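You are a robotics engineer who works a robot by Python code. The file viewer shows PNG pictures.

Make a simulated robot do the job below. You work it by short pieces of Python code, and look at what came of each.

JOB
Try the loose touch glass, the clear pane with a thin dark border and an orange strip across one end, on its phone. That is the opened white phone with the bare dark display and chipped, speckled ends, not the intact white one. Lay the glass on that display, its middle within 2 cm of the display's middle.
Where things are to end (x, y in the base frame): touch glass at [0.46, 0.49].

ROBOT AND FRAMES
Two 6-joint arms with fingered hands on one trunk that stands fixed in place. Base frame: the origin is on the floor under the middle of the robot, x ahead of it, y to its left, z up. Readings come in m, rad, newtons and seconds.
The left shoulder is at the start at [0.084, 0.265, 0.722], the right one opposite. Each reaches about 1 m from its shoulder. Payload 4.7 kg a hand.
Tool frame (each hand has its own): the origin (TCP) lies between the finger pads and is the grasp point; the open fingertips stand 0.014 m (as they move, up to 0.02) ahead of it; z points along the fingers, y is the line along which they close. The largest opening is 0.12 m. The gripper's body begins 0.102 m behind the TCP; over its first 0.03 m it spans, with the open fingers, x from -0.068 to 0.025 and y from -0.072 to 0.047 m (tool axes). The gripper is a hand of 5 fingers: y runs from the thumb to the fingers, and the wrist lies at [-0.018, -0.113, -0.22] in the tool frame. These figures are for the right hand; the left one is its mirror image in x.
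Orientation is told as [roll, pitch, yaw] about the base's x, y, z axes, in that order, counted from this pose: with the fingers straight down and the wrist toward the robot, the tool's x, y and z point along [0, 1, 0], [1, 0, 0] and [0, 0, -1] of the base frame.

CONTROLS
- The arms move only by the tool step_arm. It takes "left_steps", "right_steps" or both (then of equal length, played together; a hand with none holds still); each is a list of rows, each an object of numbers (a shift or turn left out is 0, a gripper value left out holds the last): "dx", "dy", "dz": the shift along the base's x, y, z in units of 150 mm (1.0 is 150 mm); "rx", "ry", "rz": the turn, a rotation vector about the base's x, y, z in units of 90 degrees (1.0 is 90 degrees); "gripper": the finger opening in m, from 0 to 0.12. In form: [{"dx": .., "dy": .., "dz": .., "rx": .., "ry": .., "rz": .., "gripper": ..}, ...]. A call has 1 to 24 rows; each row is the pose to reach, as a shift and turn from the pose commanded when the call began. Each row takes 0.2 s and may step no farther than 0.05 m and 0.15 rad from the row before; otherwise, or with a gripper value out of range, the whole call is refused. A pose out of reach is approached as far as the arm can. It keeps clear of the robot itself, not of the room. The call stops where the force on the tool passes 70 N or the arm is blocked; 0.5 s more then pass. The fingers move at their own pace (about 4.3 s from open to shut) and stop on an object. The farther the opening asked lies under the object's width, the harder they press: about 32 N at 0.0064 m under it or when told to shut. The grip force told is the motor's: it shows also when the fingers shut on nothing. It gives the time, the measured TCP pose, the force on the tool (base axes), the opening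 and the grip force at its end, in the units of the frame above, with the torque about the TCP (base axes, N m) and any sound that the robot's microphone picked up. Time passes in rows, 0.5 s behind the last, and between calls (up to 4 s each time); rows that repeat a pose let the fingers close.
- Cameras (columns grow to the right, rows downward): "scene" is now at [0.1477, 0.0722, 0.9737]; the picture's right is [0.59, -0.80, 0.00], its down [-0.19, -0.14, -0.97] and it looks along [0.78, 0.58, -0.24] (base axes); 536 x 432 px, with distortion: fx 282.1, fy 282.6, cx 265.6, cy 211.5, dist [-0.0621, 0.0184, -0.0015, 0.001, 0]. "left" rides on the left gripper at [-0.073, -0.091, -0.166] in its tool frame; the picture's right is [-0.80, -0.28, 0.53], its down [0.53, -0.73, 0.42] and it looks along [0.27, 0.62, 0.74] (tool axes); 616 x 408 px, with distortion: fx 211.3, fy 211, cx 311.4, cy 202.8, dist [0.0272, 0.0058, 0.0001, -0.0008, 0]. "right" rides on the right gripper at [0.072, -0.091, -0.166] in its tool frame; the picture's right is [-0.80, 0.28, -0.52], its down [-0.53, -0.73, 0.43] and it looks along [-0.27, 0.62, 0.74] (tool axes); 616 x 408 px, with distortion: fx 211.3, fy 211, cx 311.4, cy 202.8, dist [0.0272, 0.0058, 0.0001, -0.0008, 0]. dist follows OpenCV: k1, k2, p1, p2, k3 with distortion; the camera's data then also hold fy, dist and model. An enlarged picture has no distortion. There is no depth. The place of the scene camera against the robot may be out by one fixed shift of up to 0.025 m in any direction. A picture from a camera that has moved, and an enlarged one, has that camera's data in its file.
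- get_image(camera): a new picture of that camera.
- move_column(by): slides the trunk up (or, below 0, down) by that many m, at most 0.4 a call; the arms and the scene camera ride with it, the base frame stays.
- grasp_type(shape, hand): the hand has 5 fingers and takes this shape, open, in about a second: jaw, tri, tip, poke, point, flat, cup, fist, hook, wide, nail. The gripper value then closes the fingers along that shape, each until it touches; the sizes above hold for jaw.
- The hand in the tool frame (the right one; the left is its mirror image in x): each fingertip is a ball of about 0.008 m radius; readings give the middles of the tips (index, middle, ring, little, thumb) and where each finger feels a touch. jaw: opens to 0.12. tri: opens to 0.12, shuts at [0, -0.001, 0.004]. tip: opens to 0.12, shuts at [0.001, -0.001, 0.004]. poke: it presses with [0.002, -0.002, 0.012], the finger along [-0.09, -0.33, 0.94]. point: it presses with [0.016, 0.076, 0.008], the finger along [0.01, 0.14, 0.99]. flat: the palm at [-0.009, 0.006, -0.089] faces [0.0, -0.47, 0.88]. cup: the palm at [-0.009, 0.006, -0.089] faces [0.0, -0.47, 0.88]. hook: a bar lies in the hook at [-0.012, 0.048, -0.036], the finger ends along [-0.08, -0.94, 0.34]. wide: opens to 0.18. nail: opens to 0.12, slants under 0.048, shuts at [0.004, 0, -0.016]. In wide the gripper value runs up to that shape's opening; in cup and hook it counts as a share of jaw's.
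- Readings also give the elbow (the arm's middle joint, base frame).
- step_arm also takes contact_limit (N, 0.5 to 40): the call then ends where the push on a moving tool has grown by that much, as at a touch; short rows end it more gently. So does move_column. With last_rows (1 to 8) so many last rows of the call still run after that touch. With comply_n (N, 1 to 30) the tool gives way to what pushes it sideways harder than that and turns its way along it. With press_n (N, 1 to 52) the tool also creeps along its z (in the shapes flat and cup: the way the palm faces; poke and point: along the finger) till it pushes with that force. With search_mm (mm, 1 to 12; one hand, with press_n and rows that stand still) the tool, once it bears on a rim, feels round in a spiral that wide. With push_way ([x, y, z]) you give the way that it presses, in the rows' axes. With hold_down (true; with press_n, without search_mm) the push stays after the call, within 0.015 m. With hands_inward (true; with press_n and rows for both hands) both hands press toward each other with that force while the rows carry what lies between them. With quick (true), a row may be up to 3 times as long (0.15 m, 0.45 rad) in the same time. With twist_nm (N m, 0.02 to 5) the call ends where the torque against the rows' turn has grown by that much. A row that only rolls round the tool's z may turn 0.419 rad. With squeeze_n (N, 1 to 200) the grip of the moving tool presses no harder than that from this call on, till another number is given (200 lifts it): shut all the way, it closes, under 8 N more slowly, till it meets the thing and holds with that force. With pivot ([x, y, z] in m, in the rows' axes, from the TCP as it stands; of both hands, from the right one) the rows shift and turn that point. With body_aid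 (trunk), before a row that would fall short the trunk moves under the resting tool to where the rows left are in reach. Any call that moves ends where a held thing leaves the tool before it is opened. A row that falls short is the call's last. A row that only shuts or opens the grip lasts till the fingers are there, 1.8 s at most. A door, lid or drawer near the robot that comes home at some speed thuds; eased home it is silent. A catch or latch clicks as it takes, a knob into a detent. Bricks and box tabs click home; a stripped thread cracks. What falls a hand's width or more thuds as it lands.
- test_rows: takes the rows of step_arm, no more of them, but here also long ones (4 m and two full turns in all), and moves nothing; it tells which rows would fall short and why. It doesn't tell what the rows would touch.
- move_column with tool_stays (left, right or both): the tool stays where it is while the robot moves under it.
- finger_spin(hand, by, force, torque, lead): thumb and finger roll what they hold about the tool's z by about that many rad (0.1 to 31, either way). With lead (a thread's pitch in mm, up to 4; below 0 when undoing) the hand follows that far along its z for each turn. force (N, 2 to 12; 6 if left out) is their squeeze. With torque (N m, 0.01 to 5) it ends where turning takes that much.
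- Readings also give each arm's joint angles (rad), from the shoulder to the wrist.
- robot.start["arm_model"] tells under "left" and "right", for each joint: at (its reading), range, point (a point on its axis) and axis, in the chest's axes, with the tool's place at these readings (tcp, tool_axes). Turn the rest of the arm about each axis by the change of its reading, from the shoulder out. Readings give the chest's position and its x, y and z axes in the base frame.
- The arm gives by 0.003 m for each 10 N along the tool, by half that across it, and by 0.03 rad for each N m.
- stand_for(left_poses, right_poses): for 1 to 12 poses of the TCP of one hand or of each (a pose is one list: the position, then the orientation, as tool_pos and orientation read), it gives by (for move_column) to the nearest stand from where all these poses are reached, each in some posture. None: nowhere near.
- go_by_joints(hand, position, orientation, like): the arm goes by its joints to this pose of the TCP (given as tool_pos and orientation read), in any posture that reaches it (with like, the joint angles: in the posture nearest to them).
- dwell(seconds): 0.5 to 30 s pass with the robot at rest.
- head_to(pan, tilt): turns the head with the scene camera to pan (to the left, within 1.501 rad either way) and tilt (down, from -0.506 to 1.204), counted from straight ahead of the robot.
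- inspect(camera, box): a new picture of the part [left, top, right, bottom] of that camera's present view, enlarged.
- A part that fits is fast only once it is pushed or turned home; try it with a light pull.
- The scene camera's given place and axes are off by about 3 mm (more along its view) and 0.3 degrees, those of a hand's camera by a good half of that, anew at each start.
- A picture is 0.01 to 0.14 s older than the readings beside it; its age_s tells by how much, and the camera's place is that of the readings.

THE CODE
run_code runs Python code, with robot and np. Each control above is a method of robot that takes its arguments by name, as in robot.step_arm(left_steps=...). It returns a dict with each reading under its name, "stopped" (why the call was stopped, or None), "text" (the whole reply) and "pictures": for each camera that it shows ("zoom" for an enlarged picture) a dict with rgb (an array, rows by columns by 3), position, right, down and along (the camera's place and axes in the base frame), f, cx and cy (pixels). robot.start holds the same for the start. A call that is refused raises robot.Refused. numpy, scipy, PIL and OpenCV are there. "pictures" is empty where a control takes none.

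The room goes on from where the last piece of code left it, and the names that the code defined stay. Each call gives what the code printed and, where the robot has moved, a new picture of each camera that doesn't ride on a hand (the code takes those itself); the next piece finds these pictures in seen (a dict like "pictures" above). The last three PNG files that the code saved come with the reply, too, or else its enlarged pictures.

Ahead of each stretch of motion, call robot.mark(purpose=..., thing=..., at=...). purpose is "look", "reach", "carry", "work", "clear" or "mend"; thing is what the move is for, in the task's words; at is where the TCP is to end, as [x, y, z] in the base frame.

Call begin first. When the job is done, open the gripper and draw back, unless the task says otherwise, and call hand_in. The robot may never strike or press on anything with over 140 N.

Request:
begin()

```text
The code runs in /workdir/runs/start0.
t: 0.0
left_tool_pos: [0.3648, 0.4064, 0.8897]
left_orientation: [-0.001, 0.001, 0.001]
left_wrist_force: [0.0, 0.3, 0.3]
left_ft_torque: [-0.01, -0.01, -0.02]
left_width: 0.1195
left_gripper_force: 0.0
left_shape: jaw
left_fingertips: [[-0.0064, 0.0677, 0.004], [0.0129, 0.0677, 0.0048], [0.0336, 0.0686, 0.0002], [0.0508, 0.0677, -0.022], [-0.0001, -0.0694, 0.0029]]
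left_joint angles: [0.695, 2.372, 0.0, 2.061, -0.887, 1.271, -2.578]
left_elbow: [-0.0193, 0.5713, 1.0023]
right_tool_pos: [0.7118, 0.0862, 0.9368]
right_orientation: [-0.002, 0.001, 0.0]
right_wrist_force: [0.0, 0.9, -0.1]
right_ft_torque: [-0.01, 0.01, 0.01]
right_width: 0.1196
right_gripper_force: 0.1
right_shape: jaw
right_fingertips: [[0.0069, 0.0681, 0.0037], [-0.013, 0.0676, 0.0051], [-0.0329, 0.0691, -0.0006], [-0.0504, 0.0669, -0.0215], [0.0007, -0.0679, 0.0033]]
right_joint angles: [2.007, 0.026, 0.0, 0.744, 0.187, -2.018, 0.538]
right_elbow: [0.4467, -0.0857, 0.9075]
trunk travel left (down, up): [-0.194, 0.746]
chest position: [0.0023, 0.0009, 0.718]
chest axes: [[1.0, 0.0004, -0.0031], [-0.0004, 1.0, -0.0024], [0.0031, 0.0024, 1.0]]
head pan, tilt: [0.635, 0.236]
at 0 s; pictures: scene
```

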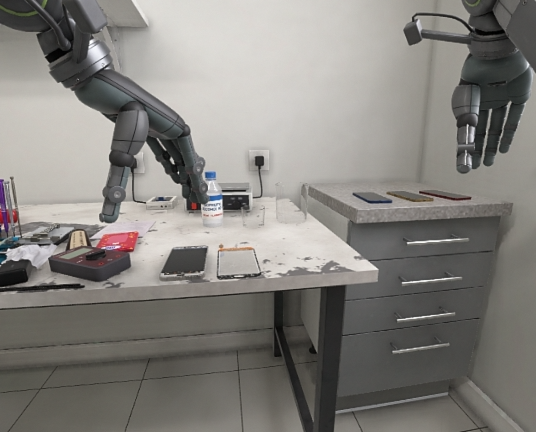

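```python
from PIL import Image
import json
def sv(p,name,scale=1):
    im=Image.fromarray(np.asarray(p['rgb']).astype(np.uint8))
    if scale!=1: im=im.resize((im.width*scale,im.height*scale),Image.LANCZOS)
    im.save(name)
def meta(p): return {k:v for k,v in p.items() if k!='rgb'}
print(robot.start.keys())
s0=robot.start['pictures']['scene']; print(meta(s0))
z0=robot.inspect(camera='scene',box=[140,215,290,305]); print(z0['text'])
z0=z0['pictures']['zoom']; print(meta(z0), z0['rgb'].shape); sv(z0,'z0.png')
l0=robot.get_image(camera='left')['pictures']['left']; print(meta(l0)); sv(l0,'l0.png',2)
r0=robot.get_image(camera='right')['pictures']['right']; print(meta(r0)); sv(r0,'r0.png',2)
print(robot.start['arm_model'])
```

```text
dict_keys(['stopped', 'text', 't', 'left_tool_pos', 'left_orientation', 'left_wrist_force', 'left_ft_torque', 'left_width', 'left_gripper_force', 'left_shape', 'left_fingertips', 'left_joint angles', 'left_elbow', 'right_tool_pos', 'right_orientation', 'right_wrist_force', 'right_ft_torque', 'right_width', 'right_gripper_force', 'right_shape', 'right_fingertips', 'right_joint angles', 'right_elbow', 'trunk travel left (down, up)', 'chest position', 'chest axes', 'head pan, tilt', 'pictures', 'arm_model'])
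{'position': array([0.1477, 0.0722, 0.9737]), 'right': array([ 0.5939, -0.8045,  0.    ]), 'down': array([-0.1903, -0.1406, -0.9716]), 'along': array([ 0.7817,  0.5771, -0.2366]), 'f': 282.1, 'cx': 265.6, 'cy': 211.5, 'fy': 282.6, 'dist': array([-0.0621,  0.0184, -0.0015,  0.001 ,  0.    ]), 'model': 'radial', 'age_s': 0.102}
3.51 times; it has an f, cx and cy of its own
{'position': array([0.1477, 0.0722, 0.9737]), 'right': array([ 0.5939, -0.8045,  0.    ]), 'down': array([-0.1903, -0.1406, -0.9716]), 'along': array([ 0.7817,  0.5771, -0.2366]), 'f': 989.4, 'cx': 449.8, 'cy': 43.6, 'age_s': 0.102} (434, 536, 3)
{'position': array([0.2749, 0.3345, 1.056 ]), 'right': array([-0.2811, -0.8035, -0.5248]), 'down': array([-0.7324,  0.533 , -0.4237]), 'along': array([ 0.6201,  0.2652, -0.7383]), 'f': 211.3, 'cx': 311.4, 'cy': 202.8, 'fy': 211.0, 'dist': array([ 0.0272,  0.0058,  0.0001, -0.0008,  0.    ]), 'model': 'radial', 'age_s': 0.108}
{'position': array([0.6206, 0.1567, 1.103 ]), 'right': array([ 0.2811, -0.8028,  0.5259]), 'down': array([-0.7333, -0.5331, -0.4219]), 'along': array([ 0.619 , -0.2671, -0.7386]), 'f': 211.3, 'cx': 311.4, 'cy': 202.8, 'fy': 211.0, 'dist': array([ 0.0272,  0.0058,  0.0001, -0.0008,  0.    ]), 'model': 'radial', 'age_s': 0.123}
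{'left': {'at': [0.69429, 2.37138, 0.0, 2.06088, -0.8861, 1.27112, -2.57837], 'range': [[-1.15192, 2.96706], [-0.40143, 2.56563], [0.0, 0.0], [0.03491, 2.51327], [-2.86234, 2.86234], [-2.00713, 2.00713], [-3.00197, 3.00197]], 'point': [[0.0678, 0.1896, 0.001], [0.082, 0.2636, 0.0062], [0.0424, 0.3568, 0.0846], [-0.0251, 0.5681, 0.2875], [0.0635, 0.5327, 0.3407], [0.2457, 0.4195, 0.3967], [0.279, 0.4197, 0.353]], 'axis': [[0.0009, -0.9546, -0.2978], [0.7665, -0.1906, 0.6133], [0.0, 0.0, 0.0], [0.563, 0.6589, -0.4989], [-0.8218, 0.5107, -0.2528], [0.4243, 0.8446, 0.3266], [-0.606, -0.0032, 0.7955]], 'slides': [False, False, False, False, False, False, False], 'tcp': [0.3603, 0.4025, 0.177], 'tool_axes': [[-0.0004, 1.0, 0.0037], [1.0, 0.0004, 0.0052], [0.0052, 0.0037, -1.0]]}, 'right': {'at': [2.00713, 0.02566, 0.0, 0.74334, 0.18623, -2.0183, 0.53721], 'range': [[-1.15192, 2.96706], [-0.40143, 2.56563], [0.0, 0.0], [0.03491, 2.51327], [-2.86234, 2.86234], [-2.00713, 2.00713], [-3.00197, 3.00197]], 'point': [[0.0678, -0.193, 0.0001], [0.0879, -0.2592, 0.0303], [0.1995, -0.2108, 0.0703], [0.4462, -0.0891, 0.1916], [0.5124, -0.0393, 0.2629], [0.5908, 0.0623, 0.4437], [0.6241, 0.0625, 0.3999]], 'axis': [[-0.0009, -0.956, 0.2933], [0.4253, -0.2658, -0.8652], [0.0, 0.0, 0.0], [0.2443, -0.8867, 0.3925], [0.3538, 0.4584, 0.8153], [0.4073, -0.8602, 0.3069], [0.606, 0.0032, -0.7955]], 'slides': [False, False, False, False, False, False, False], 'tcp': [0.7054, 0.081, 0.224], 'tool_axes': [[-0.0003, 1.0, 0.0038], [1.0, 0.0002, 0.0052], [0.0052, 0.0038, -1.0]]}}
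at 0 s; pictures: z0.png, l0.png, r0.png
```

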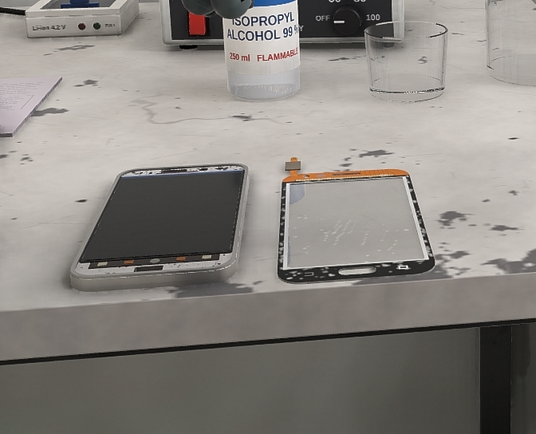

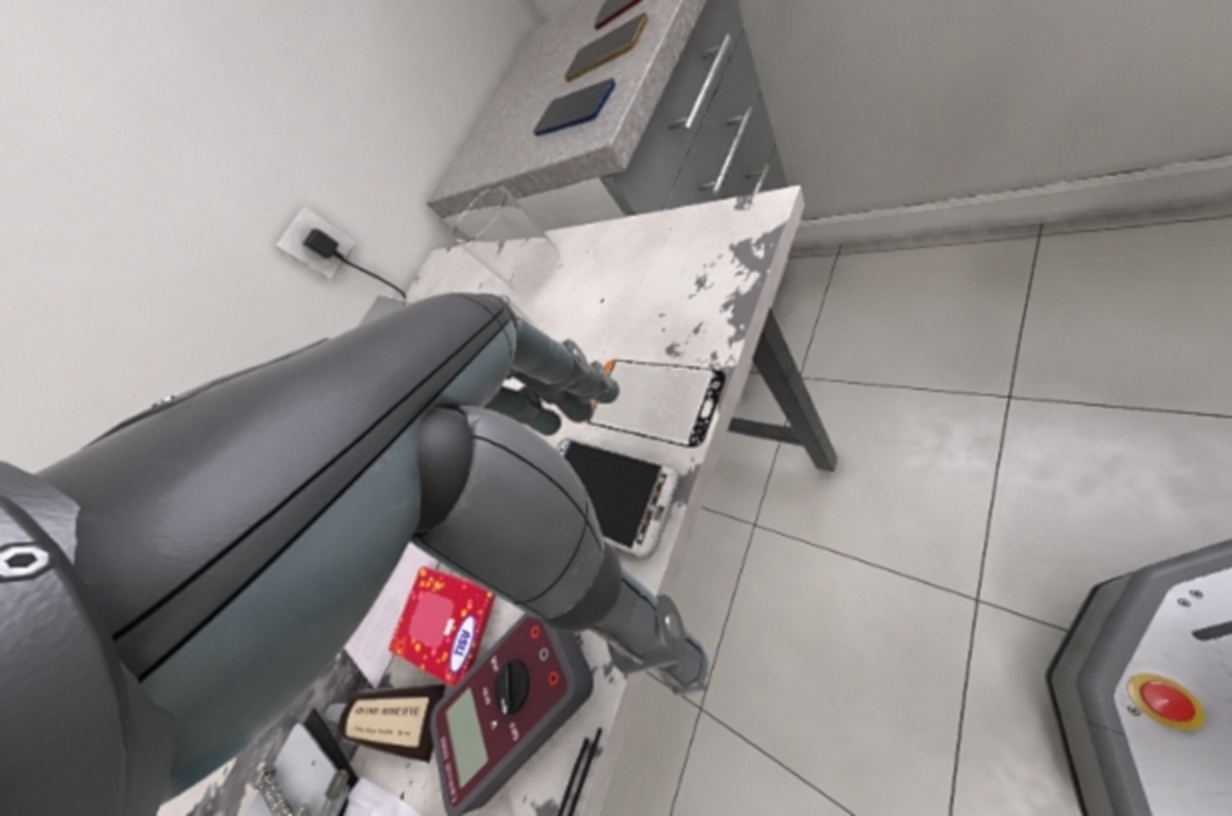

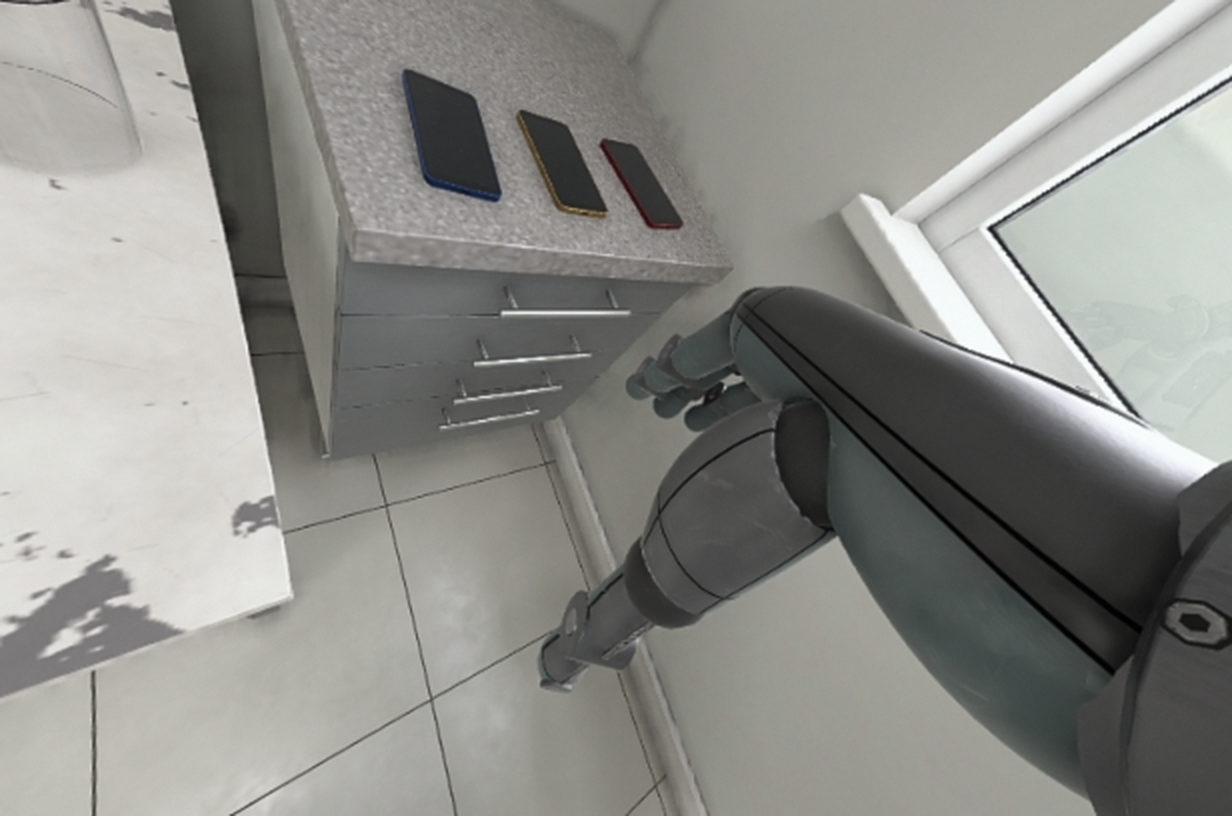

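```python
z1=robot.inspect(camera='scene',box=[195,228,285,296])['pictures']['zoom']; print(meta(z1), z1['rgb'].shape); sv(z1,'z1.png',2)
z2=robot.inspect(camera='scene',box=[140,228,230,296])['pictures']['zoom']; print(meta(z2)); sv(z2,'z2.png',2)
z3=robot.inspect(camera='left',box=[260,165,385,290])['pictures']['zoom']; print(meta(z3), z3['rgb'].shape); sv(z3,'z3.png',2)
```

```text
{'position': array([0.1477, 0.0722, 0.9737]), 'right': array([ 0.5939, -0.8045,  0.    ]), 'down': array([-0.1903, -0.1406, -0.9716]), 'along': array([ 0.7817,  0.5771, -0.2366]), 'f': 1664.9, 'cx': 421.0, 'cy': -83.5, 'age_s': 0.102} (434, 536, 3)
{'position': array([0.1477, 0.0722, 0.9737]), 'right': array([ 0.5939, -0.8045,  0.    ]), 'down': array([-0.1903, -0.1406, -0.9716]), 'along': array([ 0.7817,  0.5771, -0.2366]), 'f': 1635.3, 'cx': 742.5, 'cy': -80.5, 'age_s': 0.102}
{'position': array([0.2749, 0.3345, 1.056 ]), 'right': array([-0.2811, -0.8035, -0.5248]), 'down': array([-0.7324,  0.533 , -0.4237]), 'along': array([ 0.6201,  0.2652, -0.7383]), 'f': 696.1, 'cx': 271.5, 'cy': 124.4, 'age_s': 0.108} (411, 616, 3)
at 0 s; pictures: z1.png, z2.png, z3.png
```

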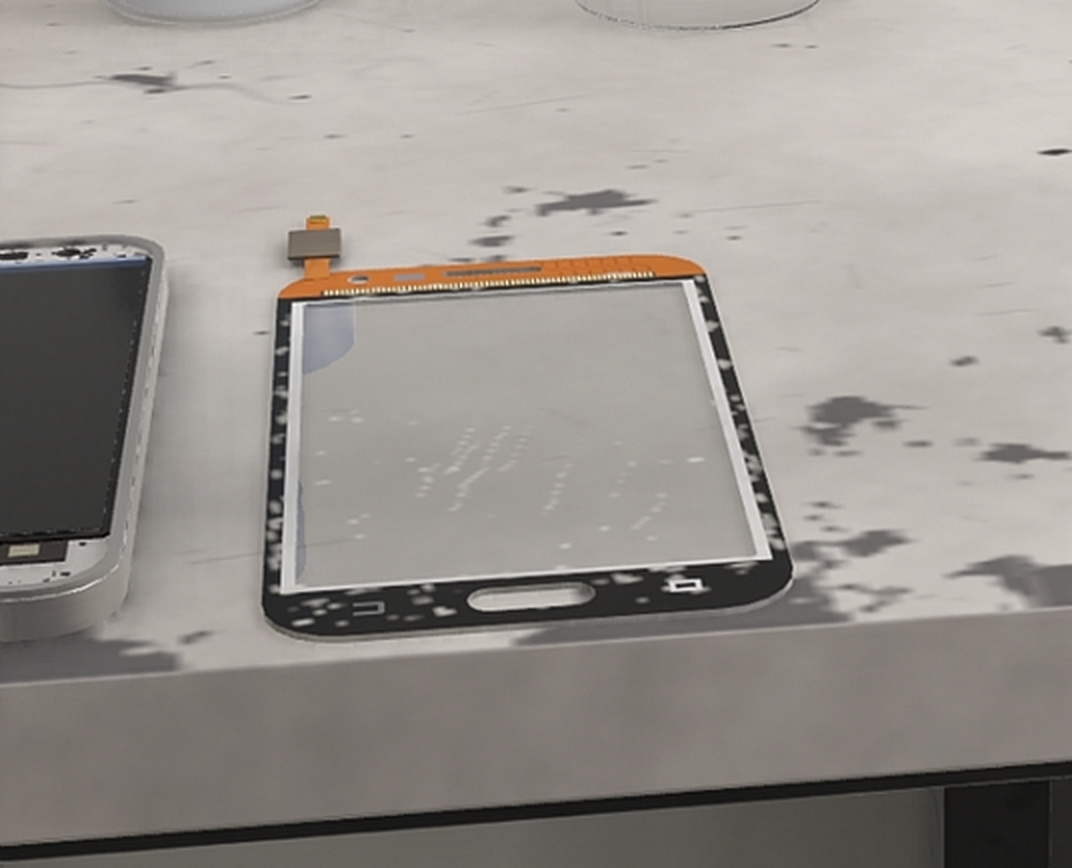

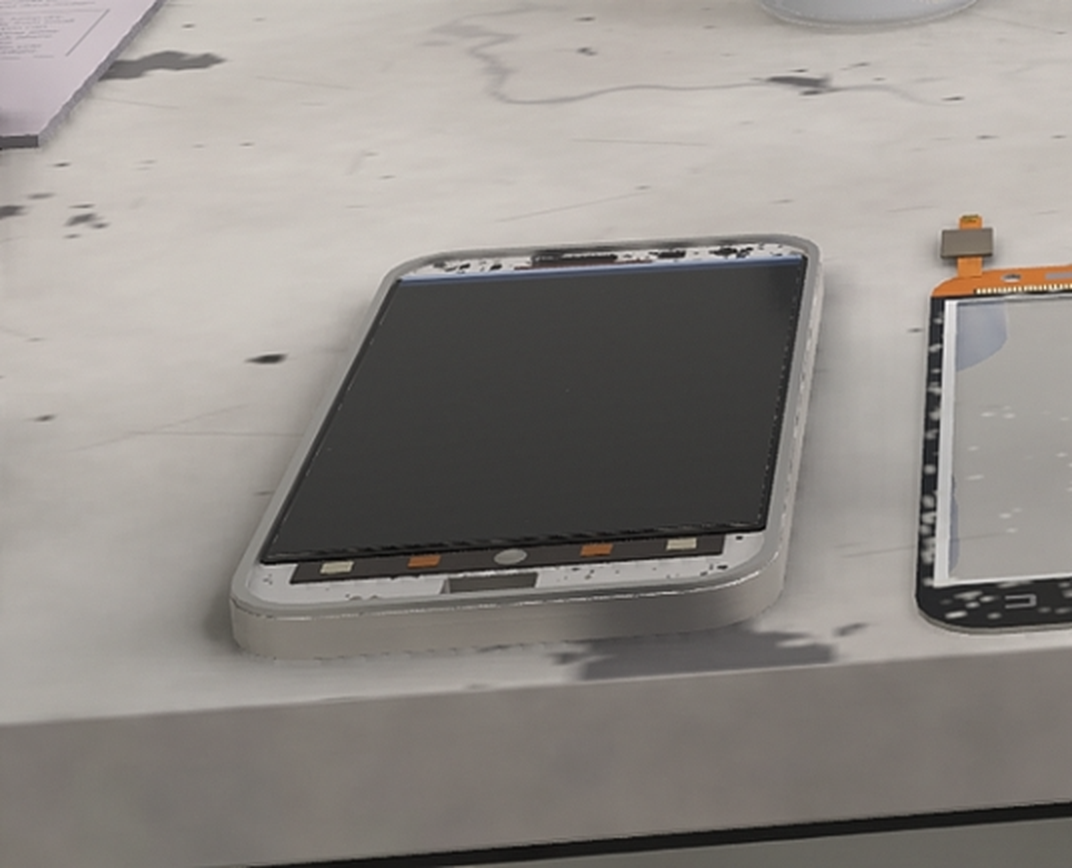

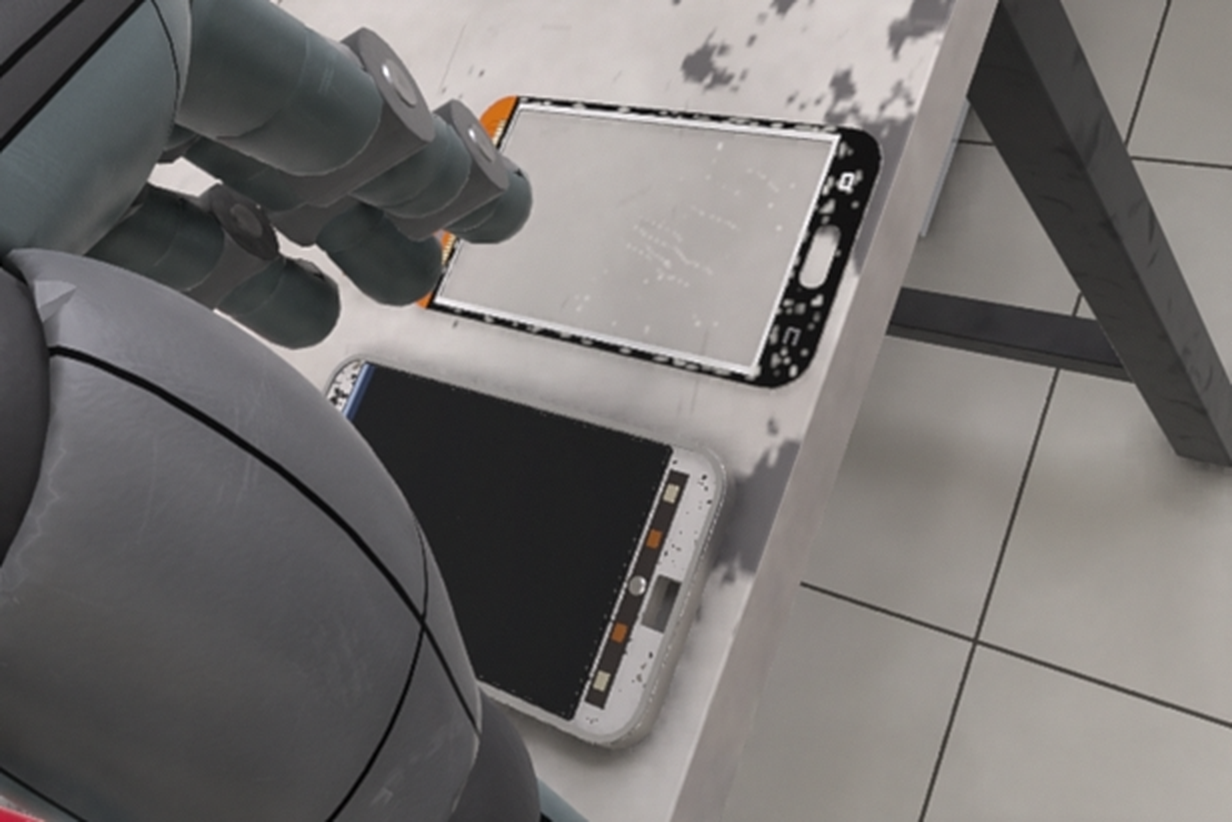

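```python
import cv2
np.set_printoptions(precision=4,suppress=True,linewidth=150)
def ray(p,u,v,s=1):
    u=(u+0.5)/s-0.5; v=(v+0.5)/s-0.5
    if 'dist' in p:
        K=np.array([[p['f'],0,p['cx']],[0,p['fy'],p['cy']],[0,0,1]])
        x,y=cv2.undistortPoints(np.array([[[u,v]]],float),K,np.array(p['dist']))[0,0]
    else:
        x=(u-p['cx'])/p['f']; y=(v-p['cy'])/p['f']
    d=x*np.array(p['right'])+y*np.array(p['down'])+np.array(p['along'])
    return np.array(p['position'],float), d/np.linalg.norm(d)
def proj(p,X,s=1):
    d=np.array(X)-p['position']
    c=np.array([d@p['right'],d@p['down'],d@p['along']])
    if 'dist' in p:
        K=np.array([[p['f'],0,p['cx']],[0,p['fy'],p['cy']],[0,0,1]])
        uv=cv2.projectPoints(c[None],np.zeros(3),np.zeros(3),K,np.array(p['dist']))[0][0,0]
    else: uv=np.array([p['cx']+p['f']*c[0]/c[2],p['cy']+p['f']*c[1]/c[2]])
    return (uv+0.5)*s-0.5
def tri(rays):
    A=np.zeros((3,3));b=np.zeros(3)
    for o,d in rays:
        M=np.eye(3)-np.outer(d,d);A+=M;b+=M@o
    X=np.linalg.solve(A,b)
    return X,[np.linalg.norm(np.cross(X-o,d)) for o,d in rays]
def onz(r,z):
    o,d=r; return o+d*(z-o[2])/d[2]
pairs={
 'g_in_nearR':((z1,771,558),(z3,839,132)),
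 'g_in_nearL':((z1,281,593),(z3,756,375)),
 'g_in_farR':((z1,693,279),(z3,520,103)),
 'g_in_farL':((z1,292,303),(z3,435,301)),
 'g_button':((z1,531,597),(z3,820,257)),
 'g_icon':((z1,685,585),(z3,846,182)),
 'g_dot':((z1,696,460),(z3,720,146)),
 'p_btn':((z2,511,556),(z3,638,586)),
 'p_o1':((z2,596,550),(z3,654,539)),
 'p_o2':((z2,424,561),(z3,619,633)),
 'p_w1':((z2,680,544),(z3,671,493)),
 'p_w2':((z2,336,568),(z3,601,681)),
 'p_dnR':((z2,765,530),(z3,672,446)),
 'p_dnL':((z2,260,563),(z3,573,720)),
 'p_dfR':((z2,806,256),(z3,367,363)),
 't_spot':((z1,261,332),(z3,456,324)),
 't_spot2':((z1,963,361),(z3,667,5)),
}
for k,(a,b) in pairs.items():
    X,e=tri([ray(*a,2),ray(*b,2)]); print(k,X,np.round(e,4))
z4=robot.inspect(camera='scene',box=[80,130,230,240])['pictures']['zoom']; sv(z4,'z4.png',2)
z5=robot.inspect(camera='scene',box=[430,90,536,180])['pictures']['zoom']; sv(z5,'z5.png',2)
z6=robot.inspect(camera='scene',box=[0,170,170,310])['pictures']['zoom']; sv(z6,'z6.png',2)
```

```text
g_in_nearR [0.509  0.3529 0.7506] [0.0006 0.0006]
g_in_nearL [0.4567 0.4022 0.7516] [0.0002 0.0002]
g_in_farR [0.5893 0.4334 0.7507] [0.0013 0.0013]
g_in_farL [0.5379 0.4829 0.7514] [0.0004 0.0004]
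g_button [0.4782 0.3734 0.7505] [0.0008 0.0008]
g_icon [0.4943 0.3579 0.7504] [0.001 0.001]
g_dot [0.5278 0.3828 0.7513] [0.0011 0.0011]
p_btn [0.419  0.4503 0.7575] [0.0003 0.0003]
p_o1 [0.4278 0.4421 0.7573] [0.0003 0.0003]
p_o2 [0.4106 0.4592 0.7574] [0.0005 0.0005]
p_w1 [0.4363 0.4335 0.7575] [0.0003 0.0003]
p_w2 [0.402  0.468  0.7572] [0.0008 0.0008]
p_dnR [0.4484 0.4288 0.7563] [0.0002 0.0002]
p_dnL [0.3966 0.4783 0.7572] [0.001 0.001]
p_dfR [0.5273 0.5078 0.7575] [0.0006 0.0006]
t_spot [0.5263 0.4788 0.7506] [0.0004 0.0004]
t_spot2 [0.5929 0.3772 0.7467] [0.0024 0.0024]
at 0 s; pictures: z4.png, z5.png, z6.png
```

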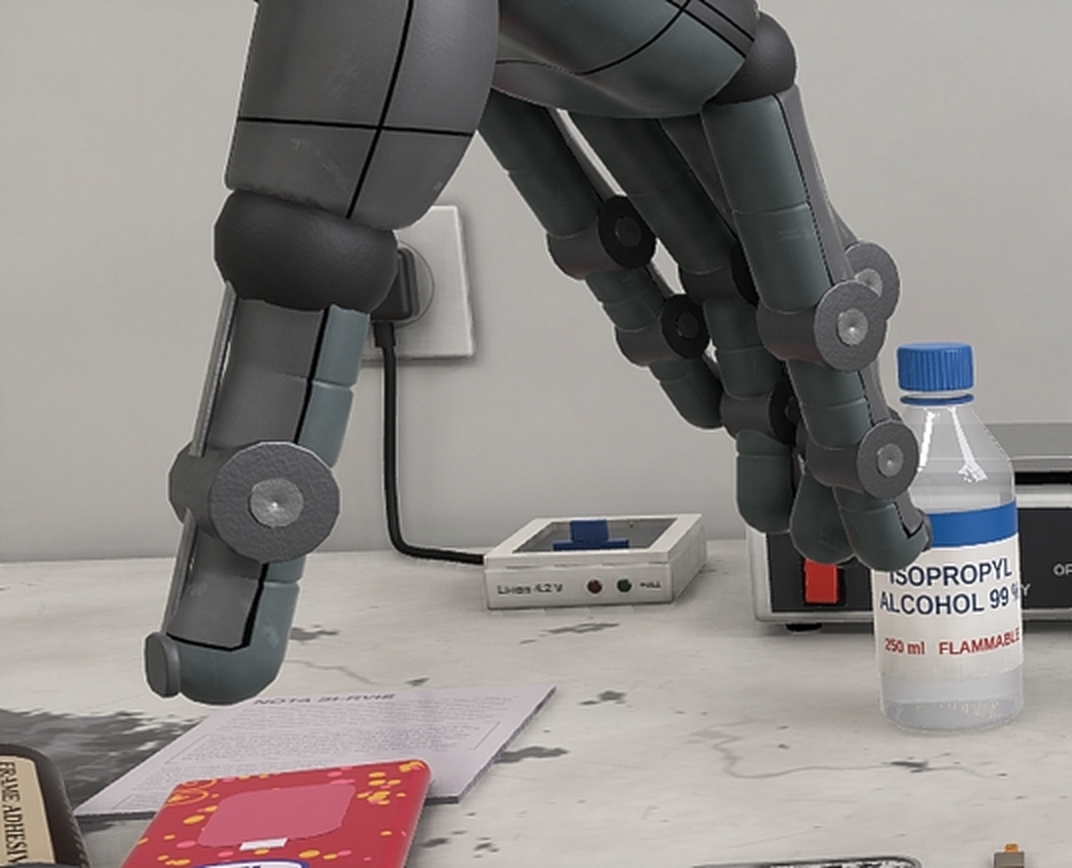

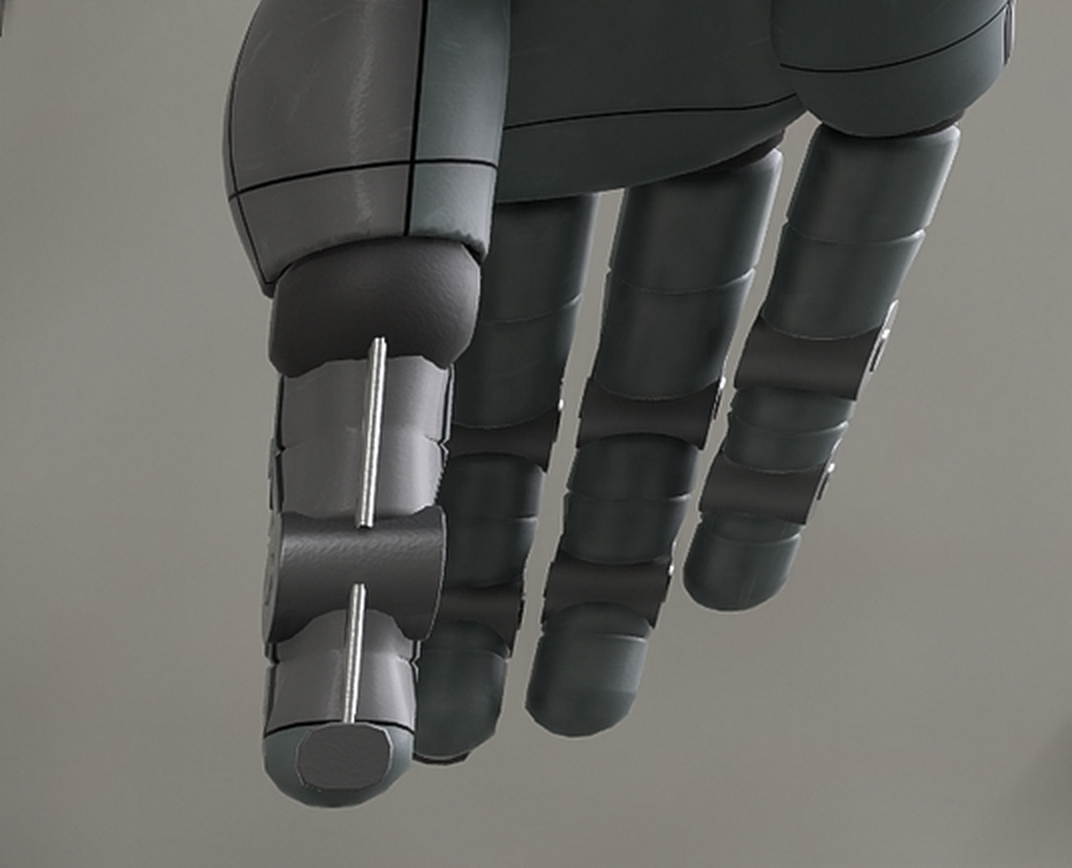

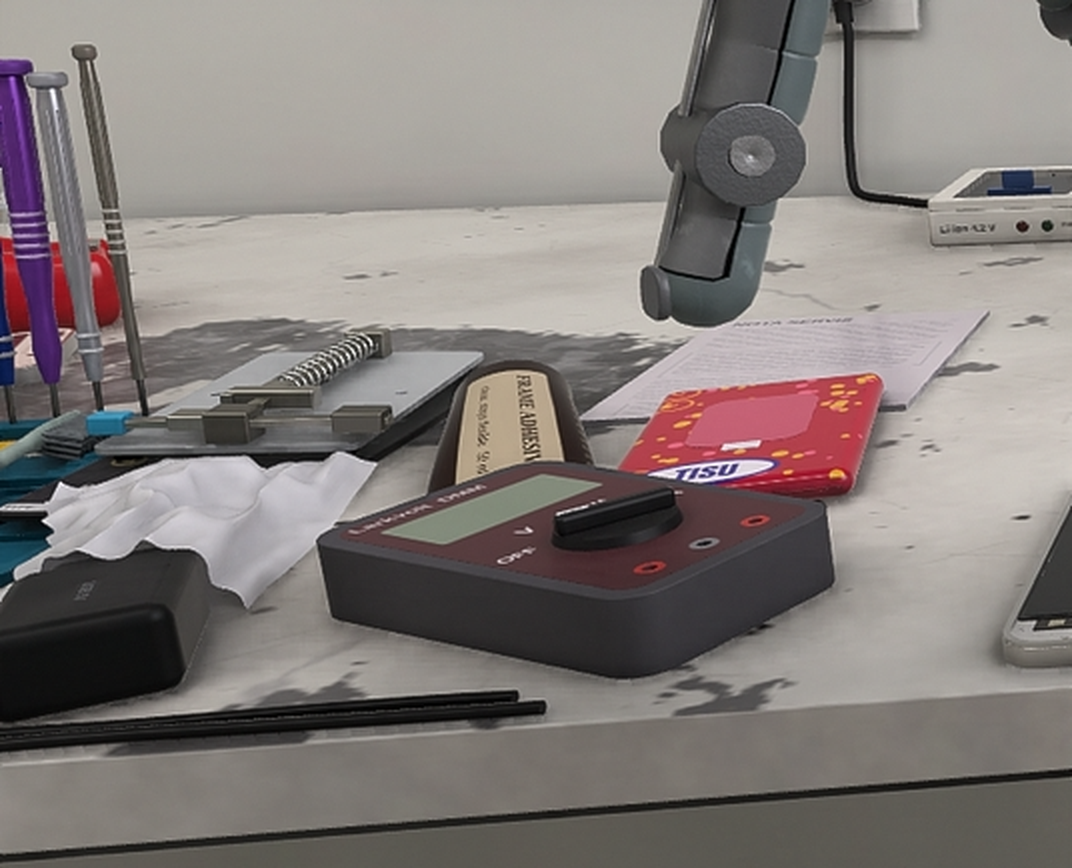

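```python
from scipy.spatial.transform import Rotation as Rot
R0=np.array([[0,1,0],[1,0,0],[0,0,-1]],float).T
def Rtool(o): return Rot.from_euler('xyz',o).as_matrix()@R0
def tips(r,h='left'):
    return np.array(r[h+'_tool_pos'])+np.array(r[h+'_fingertips'])@Rtool(r[h+'_orientation']).T
st=robot.start
for X in tips(st): print('L',X,proj(z4,X,2), proj(z3,X,2), 'px/mm', 2*z4['f']/((X-z4['position'])@z4['along'])/1000)
for X in tips(st,'right'): print('R',X,proj(z5,X,2),'px/mm', 2*z5['f']/((X-z5['position'])@z5['along'])/1000)
U=np.array([1,1,0])/2**.5; V=np.array([1,-1,0])/2**.5
def uv(X): return np.array([X@U,X@V,X[2]])
print('glass outline, scene')
for n,p in dict(Lfar=(277,298),Lnear=(262,598),Rfar=(706,275),Rnear=(792,570),nearL=(320,635),nearR=(745,604),farL=(335,270),farR=(660,255),tail=(318,216)).items(): print(n,uv(onz(ray(z1,*p,2),0.751)))
print('glass outline, left')
for n,p in dict(Lfar=(428,308),Lnear=(760,386),Rfar=(518,96),Rnear=(850,128),nearL=(808,360),nearR=(881,165)).items(): print(n,uv(onz(ray(z3,*p,2),0.751)))
print('table edge')
for c,p in [(z1,(0,685)),(z1,(530,645)),(z1,(1070,606)),(z2,(0,726)),(z2,(700,672)),(z3,(955,0)),(z3,(800,440)),(z3,(670,820))]: print(uv(onz(ray(c,*p,2),0.750)))
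print('phone outline')
for n,p in dict(Lfar=(385,275),Lnear=(231,585),Rfar=(822,250),Rnear=(783,548),nearL=(310,617),nearR=(700,586),farL=(450,250),farR=(770,234)).items(): print(n,uv(onz(ray(z2,*p,2),0.758)))
for n,p in dict(dfL=(399,281),dfR=(806,256),dnR=(765,530),dnL=(260,563)).items(): print(n,uv(onz(ray(z2,*p,2),0.7575)))
z7=robot.inspect(camera='scene',box=[195,262,240,292])['pictures']['zoom']; sv(z7,'z7.png',2); print(meta(z7))
z8=robot.inspect(camera='left',box=[305,205,365,265])['pictures']['zoom']; sv(z8,'z8.png',2)
```

```text
L [0.4325 0.4001 0.8856] [892.8959 554.5157] [499.7112 201.3294] px/mm 4.491588465185717
L [0.4325 0.4194 0.8848] [835.7154 547.8264] [415.6409 262.5551] px/mm 4.377114639988822
L [0.4334 0.4401 0.8894] [779.125  517.5612] [309.2763 309.6023] px/mm 4.266071471892747
L [0.4325 0.4573 0.9116] [722.9639 417.7861] [148.7916 315.308 ] px/mm 4.229029761708603
L [0.2954 0.4062 0.8869] [247.9286 675.6352] [ 768.9941 1092.7837] px/mm 5.9111873297153394
R [0.7799 0.0931 0.933 ] [271.0917 740.8472] px/mm 5.01986684457776
R [0.7794 0.0732 0.9317] [393.0365 752.86  ] px/mm 5.1348944324423575
R [0.7809 0.0533 0.9374] [527.3321 727.0856] px/mm 5.2564078522003825
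R [0.7787 0.0358 0.9583] [669.0183 616.7513] px/mm 5.441209189973465
R [0.6439 0.0869 0.9336] [275.5967 794.2227] px/mm 6.380649025858635
glass outline, scene
Lfar [0.7261 0.0365 0.751 ]
Lnear [0.6075 0.0361 0.751 ]
Rfar [0.7259 0.114  0.751 ]
Rnear [0.605  0.1135 0.751 ]
nearL [0.5947 0.0444 0.751 ]
nearR [0.5952 0.1053 0.751 ]
farL [0.7385 0.0469 0.751 ]
farR [0.7373 0.1067 0.751 ]
tail [0.7678 0.0437 0.751 ]
glass outline, left
Lfar [0.7235 0.036  0.751 ]
Lnear [0.6054 0.0359 0.751 ]
Rfar [0.7241 0.1111 0.751 ]
Rnear [0.6062 0.111  0.751 ]
nearL [0.595  0.0453 0.751 ]
nearR [0.5938 0.1012 0.751 ]
table edge
[0.5884 0.0006 0.75  ]
[0.5892 0.0739 0.75  ]
[0.5895 0.1522 0.75  ]
[ 0.5873 -0.0871  0.75  ]
[0.5887 0.0063 0.75  ]
[0.5898 0.1526 0.75  ]
[0.5904 0.0252 0.75  ]
[ 0.5899 -0.0684  0.75  ]
phone outline
Lfar [ 0.733  -0.0602  0.758 ]
Lnear [ 0.6097 -0.0609  0.758 ]
Rfar [0.734  0.0171 0.758 ]
Rnear [0.61  0.017 0.758]
nearL [ 0.5978 -0.0477  0.758 ]
nearR [0.5993 0.0059 0.758 ]
farL [ 0.7442 -0.0506  0.758 ]
farR [0.7439 0.0071 0.758 ]
dfL [ 0.7309 -0.0575  0.7575]
dfR [0.7327 0.0142 0.7575]
dnR [0.6176 0.0139 0.7575]
dnL [ 0.6175 -0.0585  0.7575]
{'position': array([0.1477, 0.0722, 0.9737]), 'right': array([ 0.5939, -0.8045,  0.    ]), 'down': array([-0.1903, -0.1406, -0.9716]), 'along': array([ 0.7817,  0.5771, -0.2366]), 'f': 3310.9, 'cx': 837.4, 'cy': -556.7, 'age_s': 0.102}
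at 0 s; pictures: z7.png, z8.png
```

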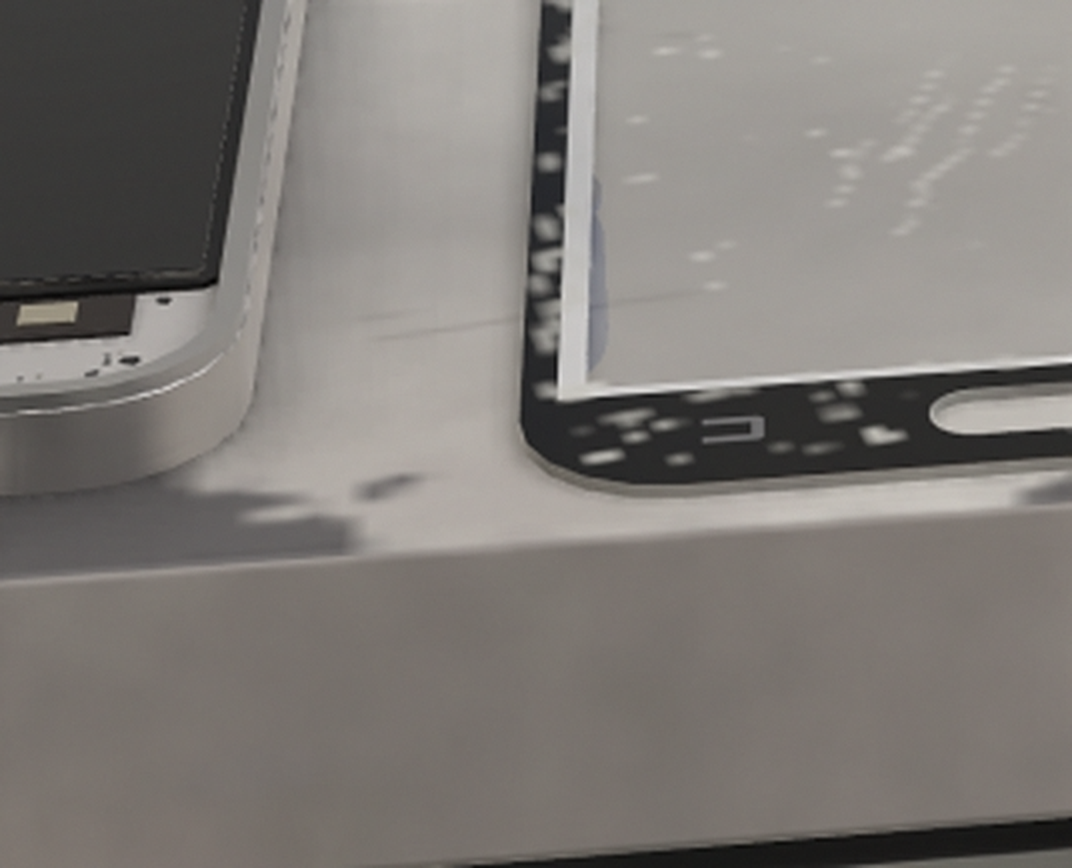

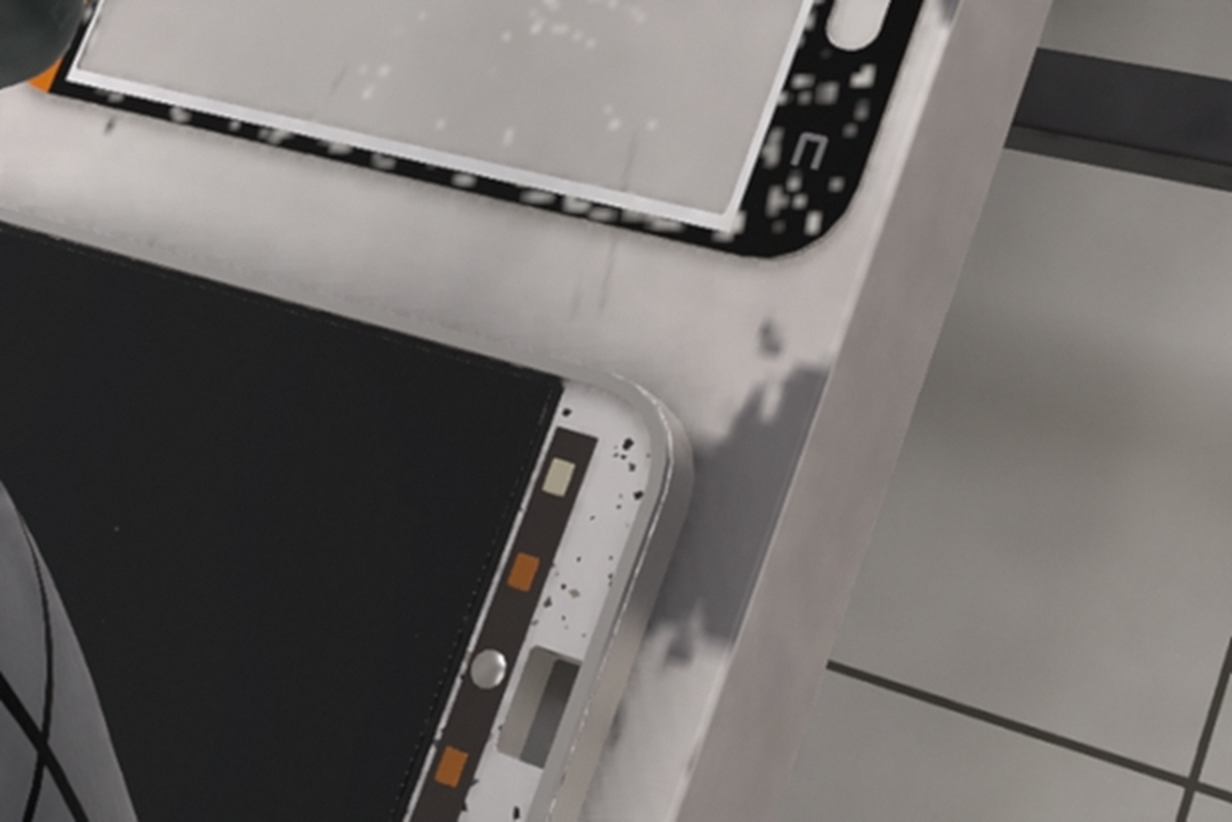

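```python
from scipy.optimize import least_squares
def adj(p,t,w):
    q=dict(p); R=Rot.from_rotvec(w).as_matrix()
    q['position']=np.array(p['position'])+t
    for k in('right','down','along'): q[k]=R@np.array(p[k])
    return q
TL=tips(st);TR=tips(st,'right')
obs=[(z4,TL[4],(222,645)),(z4,TL[0],(884,533)),(z4,TL[1],(826,527)),(z4,TL[2],(770,498)),(z4,TL[3],(710,397)),(z5,TR[4],(338,740)),(z5,TR[2],(579,692)),(z5,TR[3],(735,568)),(z5,TR[1],(448,718))]
def res(x):
    r=[]
    for c,X,p in obs:
        o,d=ray(adj(c,x[:3],x[3:6]),*p,2); r+=list(np.cross(X-o,d)/0.001)
    for k,(a,b) in pairs.items():
        if k=='t_spot2': continue
        o1,d1=ray(adj(a[0],x[:3],x[3:6]),a[1],a[2],2);o2,d2=ray(adj(b[0],x[6:9],x[9:12]),b[1],b[2],2)
        n=np.cross(d1,d2);n/=np.linalg.norm(n); r.append((o1-o2)@n/0.0007)
    r+=list(x[:3]/0.015)+list(x[3:6]/0.005)+list(x[6:9]/0.0015)+list(x[9:12]/0.003)
    return np.array(r)
sol=least_squares(res,np.zeros(12)); cx_=sol.x; print(cx_, np.round(sol.fun,1))
S=lambda p:adj(p,cx_[:3],cx_[3:6]); Lc=lambda p:adj(p,cx_[6:9],cx_[9:12])
for k,(a,b) in pairs.items():
    X,e=tri([ray(S(a[0]),a[1],a[2],2),ray(Lc(b[0]),b[1],b[2],2)]); print(k,X,uv(X),np.round(e,4))
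```

```text
[ 0.0078  0.0054 -0.0085  0.0042 -0.0009  0.0023  0.0003 -0.0001 -0.0003  0.0001  0.     -0.0005] [ 0.5 -0.5 -1.  -0.   0.1  0.4 -0.   0.1  0.4 -0.3  0.2  0.  -0.4  0.4  0.6  0.  -1.2 -0.2  0.1  0.9  0.6 -0.1 -0.8 -0.4 -0.   0.5 -0.5  1.1 -0.1
 -0.2  0.5 -0.4 -0.4 -0.1 -0.4 -0.1 -0.3  0.3 -0.1  0.3  0.3 -0.6  0.2  0.5  0.4 -0.6  0.8 -0.2  0.5  0.2 -0.  -0.2  0.   0.  -0.2]
g_in_nearR [0.5092 0.3533 0.749 ] [0.6098 0.1102 0.749 ] [0.0004 0.0004]
g_in_nearL [0.4581 0.4026 0.7491] [0.6086 0.0393 0.7491] [0. 0.]
g_in_farR [0.5903 0.4343 0.7483] [0.7245 0.1103 0.7483] [0.0001 0.0001]
g_in_farL [0.5402 0.4843 0.7481] [0.7245 0.0395 0.7481] [0.0002 0.0002]
g_button [0.479  0.3738 0.7486] [0.603  0.0744 0.7486] [0.0001 0.0001]
g_icon [0.4947 0.3582 0.7487] [0.6031 0.0965 0.7487] [0.0001 0.0001]
g_dot [0.5284 0.3834 0.7493] [0.6447 0.1025 0.7493] [0. 0.]
p_btn [0.4212 0.4511 0.7543] [ 0.6168 -0.0212  0.7543] [0.0002 0.0002]
p_o1 [0.4299 0.4428 0.7542] [ 0.6172 -0.0091  0.7542] [0. 0.]
p_o2 [0.4129 0.4601 0.7542] [ 0.6173 -0.0334  0.7542] [0.0001 0.0001]
p_w1 [0.4383 0.4342 0.7545] [0.617  0.003  0.7545] [0.0001 0.0001]
p_w2 [0.4044 0.4689 0.7539] [ 0.6175 -0.0456  0.7539] [0. 0.]
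p_dnR [0.4504 0.4295 0.7534] [0.6222 0.0147 0.7534] [0.0001 0.0001]
p_dnL [0.3991 0.4793 0.7539] [ 0.6211 -0.0567  0.7539] [0.0001 0.0001]
p_dfR [0.5302 0.5098 0.7538] [0.7354 0.0145 0.7538] [0.0002 0.0002]
t_spot [0.5286 0.4802 0.7474] [0.7133 0.0343 0.7474] [0.0001 0.0001]
t_spot2 [0.5926 0.3779 0.7451] [0.6862 0.1518 0.7451] [0.0008 0.0008]
at 0 s; pictures: none, as the robot has not moved
```

```python
def P(u,v,z): return u*U+v*V+np.array([0,0,z])
yaw=-np.pi/4
poses=[list(P(0.67,0.075,0.762))+[0,0,yaw],list(P(0.61,0.075,0.762))+[0,0,yaw],list(P(0.562,0.075,0.753))+[0,0,yaw],list(P(0.63,-0.021,0.76))+[0,0,yaw],list(P(0.58,-0.021,0.88))+[0,0,yaw]]
print(robot.stand_for(left_poses=[[float(x) for x in p] for p in poses])['text'])
def row(d,rv=(0,0,0),g=None):
    r=dict(dx=float(d[0]/0.15),dy=float(d[1]/0.15),dz=float(d[2]/0.15),rx=float(rv[0]/(np.pi/2)),ry=float(rv[1]/(np.pi/2)),rz=float(rv[2]/(np.pi/2)))
    if g is not None: r['gripper']=float(g)
    return r
p0=np.array(st['left_tool_pos'])
t=robot.test_rows(left_steps=[row(np.array(p[:3])-p0,(0,0,yaw)) for p in poses]); print(t)
for n,p in dict(bottle=(264,101),cup=(406,100),beaker=(520,85)).items(): print(n,uv(onz(ray(S(z0),*p),0.7475)))
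for n,p in dict(dmm_r=(835,585),dmm_n=(630,678),tisu=(850,495)).items(): print(n,uv(onz(ray(S(z6),*p,2),0.7475)))
for c,p in [(S(z1),(0,685)),(S(z1),(530,645)),(S(z1),(1070,606)),(S(z2),(0,726)),(Lc(z3),(955,0)),(Lc(z3),(800,440)),(Lc(z3),(670,820))]: print('edge',uv(onz(ray(c,*p,2),0.7475)))
for n,p in dict(Lfar=(277,298),Lnear=(262,598),Rfar=(706,275),Rnear=(792,570),nearL=(320,635),nearR=(745,604),farL=(335,270),farR=(660,255),tail=(318,216)).items(): print(n,uv(onz(ray(S(z1),*p,2),0.7485)))
for n,p in dict(Lfar=(385,275),Lnear=(231,585),Rfar=(822,250),Rnear=(783,548),nearL=(310,617),nearR=(700,586),farL=(450,250),farR=(770,234)).items(): print('ph',n,uv(onz(ray(S(z2),*p,2),0.7545)))
```

```text
by: 0.5
{'stopped': None, 'text': 'left hand would fall short: row 1, 2, 3, 4, 5 (row 1: joint 6 at its end (1 is at the shoulder); short by 0.116 m and 0.436 rad; another posture of the arm reaches the last pose; with body_aid the robot looks for a place from which the rows are in reach)\nleft fingertips at the last pose, as now bent (base frame): [[0.439, 0.371, 0.877], [0.453, 0.386, 0.876], [0.468, 0.399, 0.881], [0.479, 0.413, 0.903], [0.347, 0.473, 0.878]]', 'left hand would fall short': 'row 1, 2, 3, 4, 5 (row 1: joint 6 at its end (1 is at the shoulder); short by 0.116 m and 0.436 rad; another posture of the arm reaches the last pose; with body_aid the robot looks for a place from which the rows are in reach)', 'left fingertips at the last pose, as now bent (base frame)': [[0.439, 0.371, 0.877], [0.453, 0.386, 0.876], [0.468, 0.399, 0.881], [0.479, 0.413, 0.903], [0.347, 0.473, 0.878]], 'pictures': {}}
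bottle [0.8993 0.0205 0.7475]
cup [0.8851 0.1275 0.7475]
beaker [0.9123 0.2222 0.7475]
dmm_r [ 0.6692 -0.1216  0.7475]
dmm_n [ 0.6144 -0.1581  0.7475]
tisu [ 0.7474 -0.1402  0.7475]
edge [0.59   0.0018 0.7475]
edge [0.5907 0.0737 0.7475]
edge [0.5908 0.1504 0.7475]
edge [ 0.5891 -0.0843  0.7475]
edge [0.5911 0.1543 0.7475]
edge [0.5917 0.026  0.7475]
edge [ 0.5912 -0.0682  0.7475]
Lfar [0.7261 0.0368 0.7485]
Lnear [0.6088 0.0366 0.7485]
Rfar [0.7256 0.1128 0.7485]
Rnear [0.6061 0.1125 0.7485]
nearL [0.5961 0.0448 0.7485]
nearR [0.5965 0.1045 0.7485]
farL [0.7384 0.0469 0.7485]
farR [0.7369 0.1056 0.7485]
tail [0.7675 0.0437 0.7485]
ph Lfar [ 0.7357 -0.0589  0.7545]
ph Lnear [ 0.613  -0.059   0.7545]
ph Rfar [0.7364 0.0175 0.7545]
ph Rnear [0.6132 0.0178 0.7545]
ph nearL [ 0.6011 -0.046   0.7545]
ph nearR [0.6026 0.0069 0.7545]
ph farL [ 0.7469 -0.0494  0.7545]
ph farR [0.7464 0.0076 0.7545]
at 0 s; pictures: scene
```

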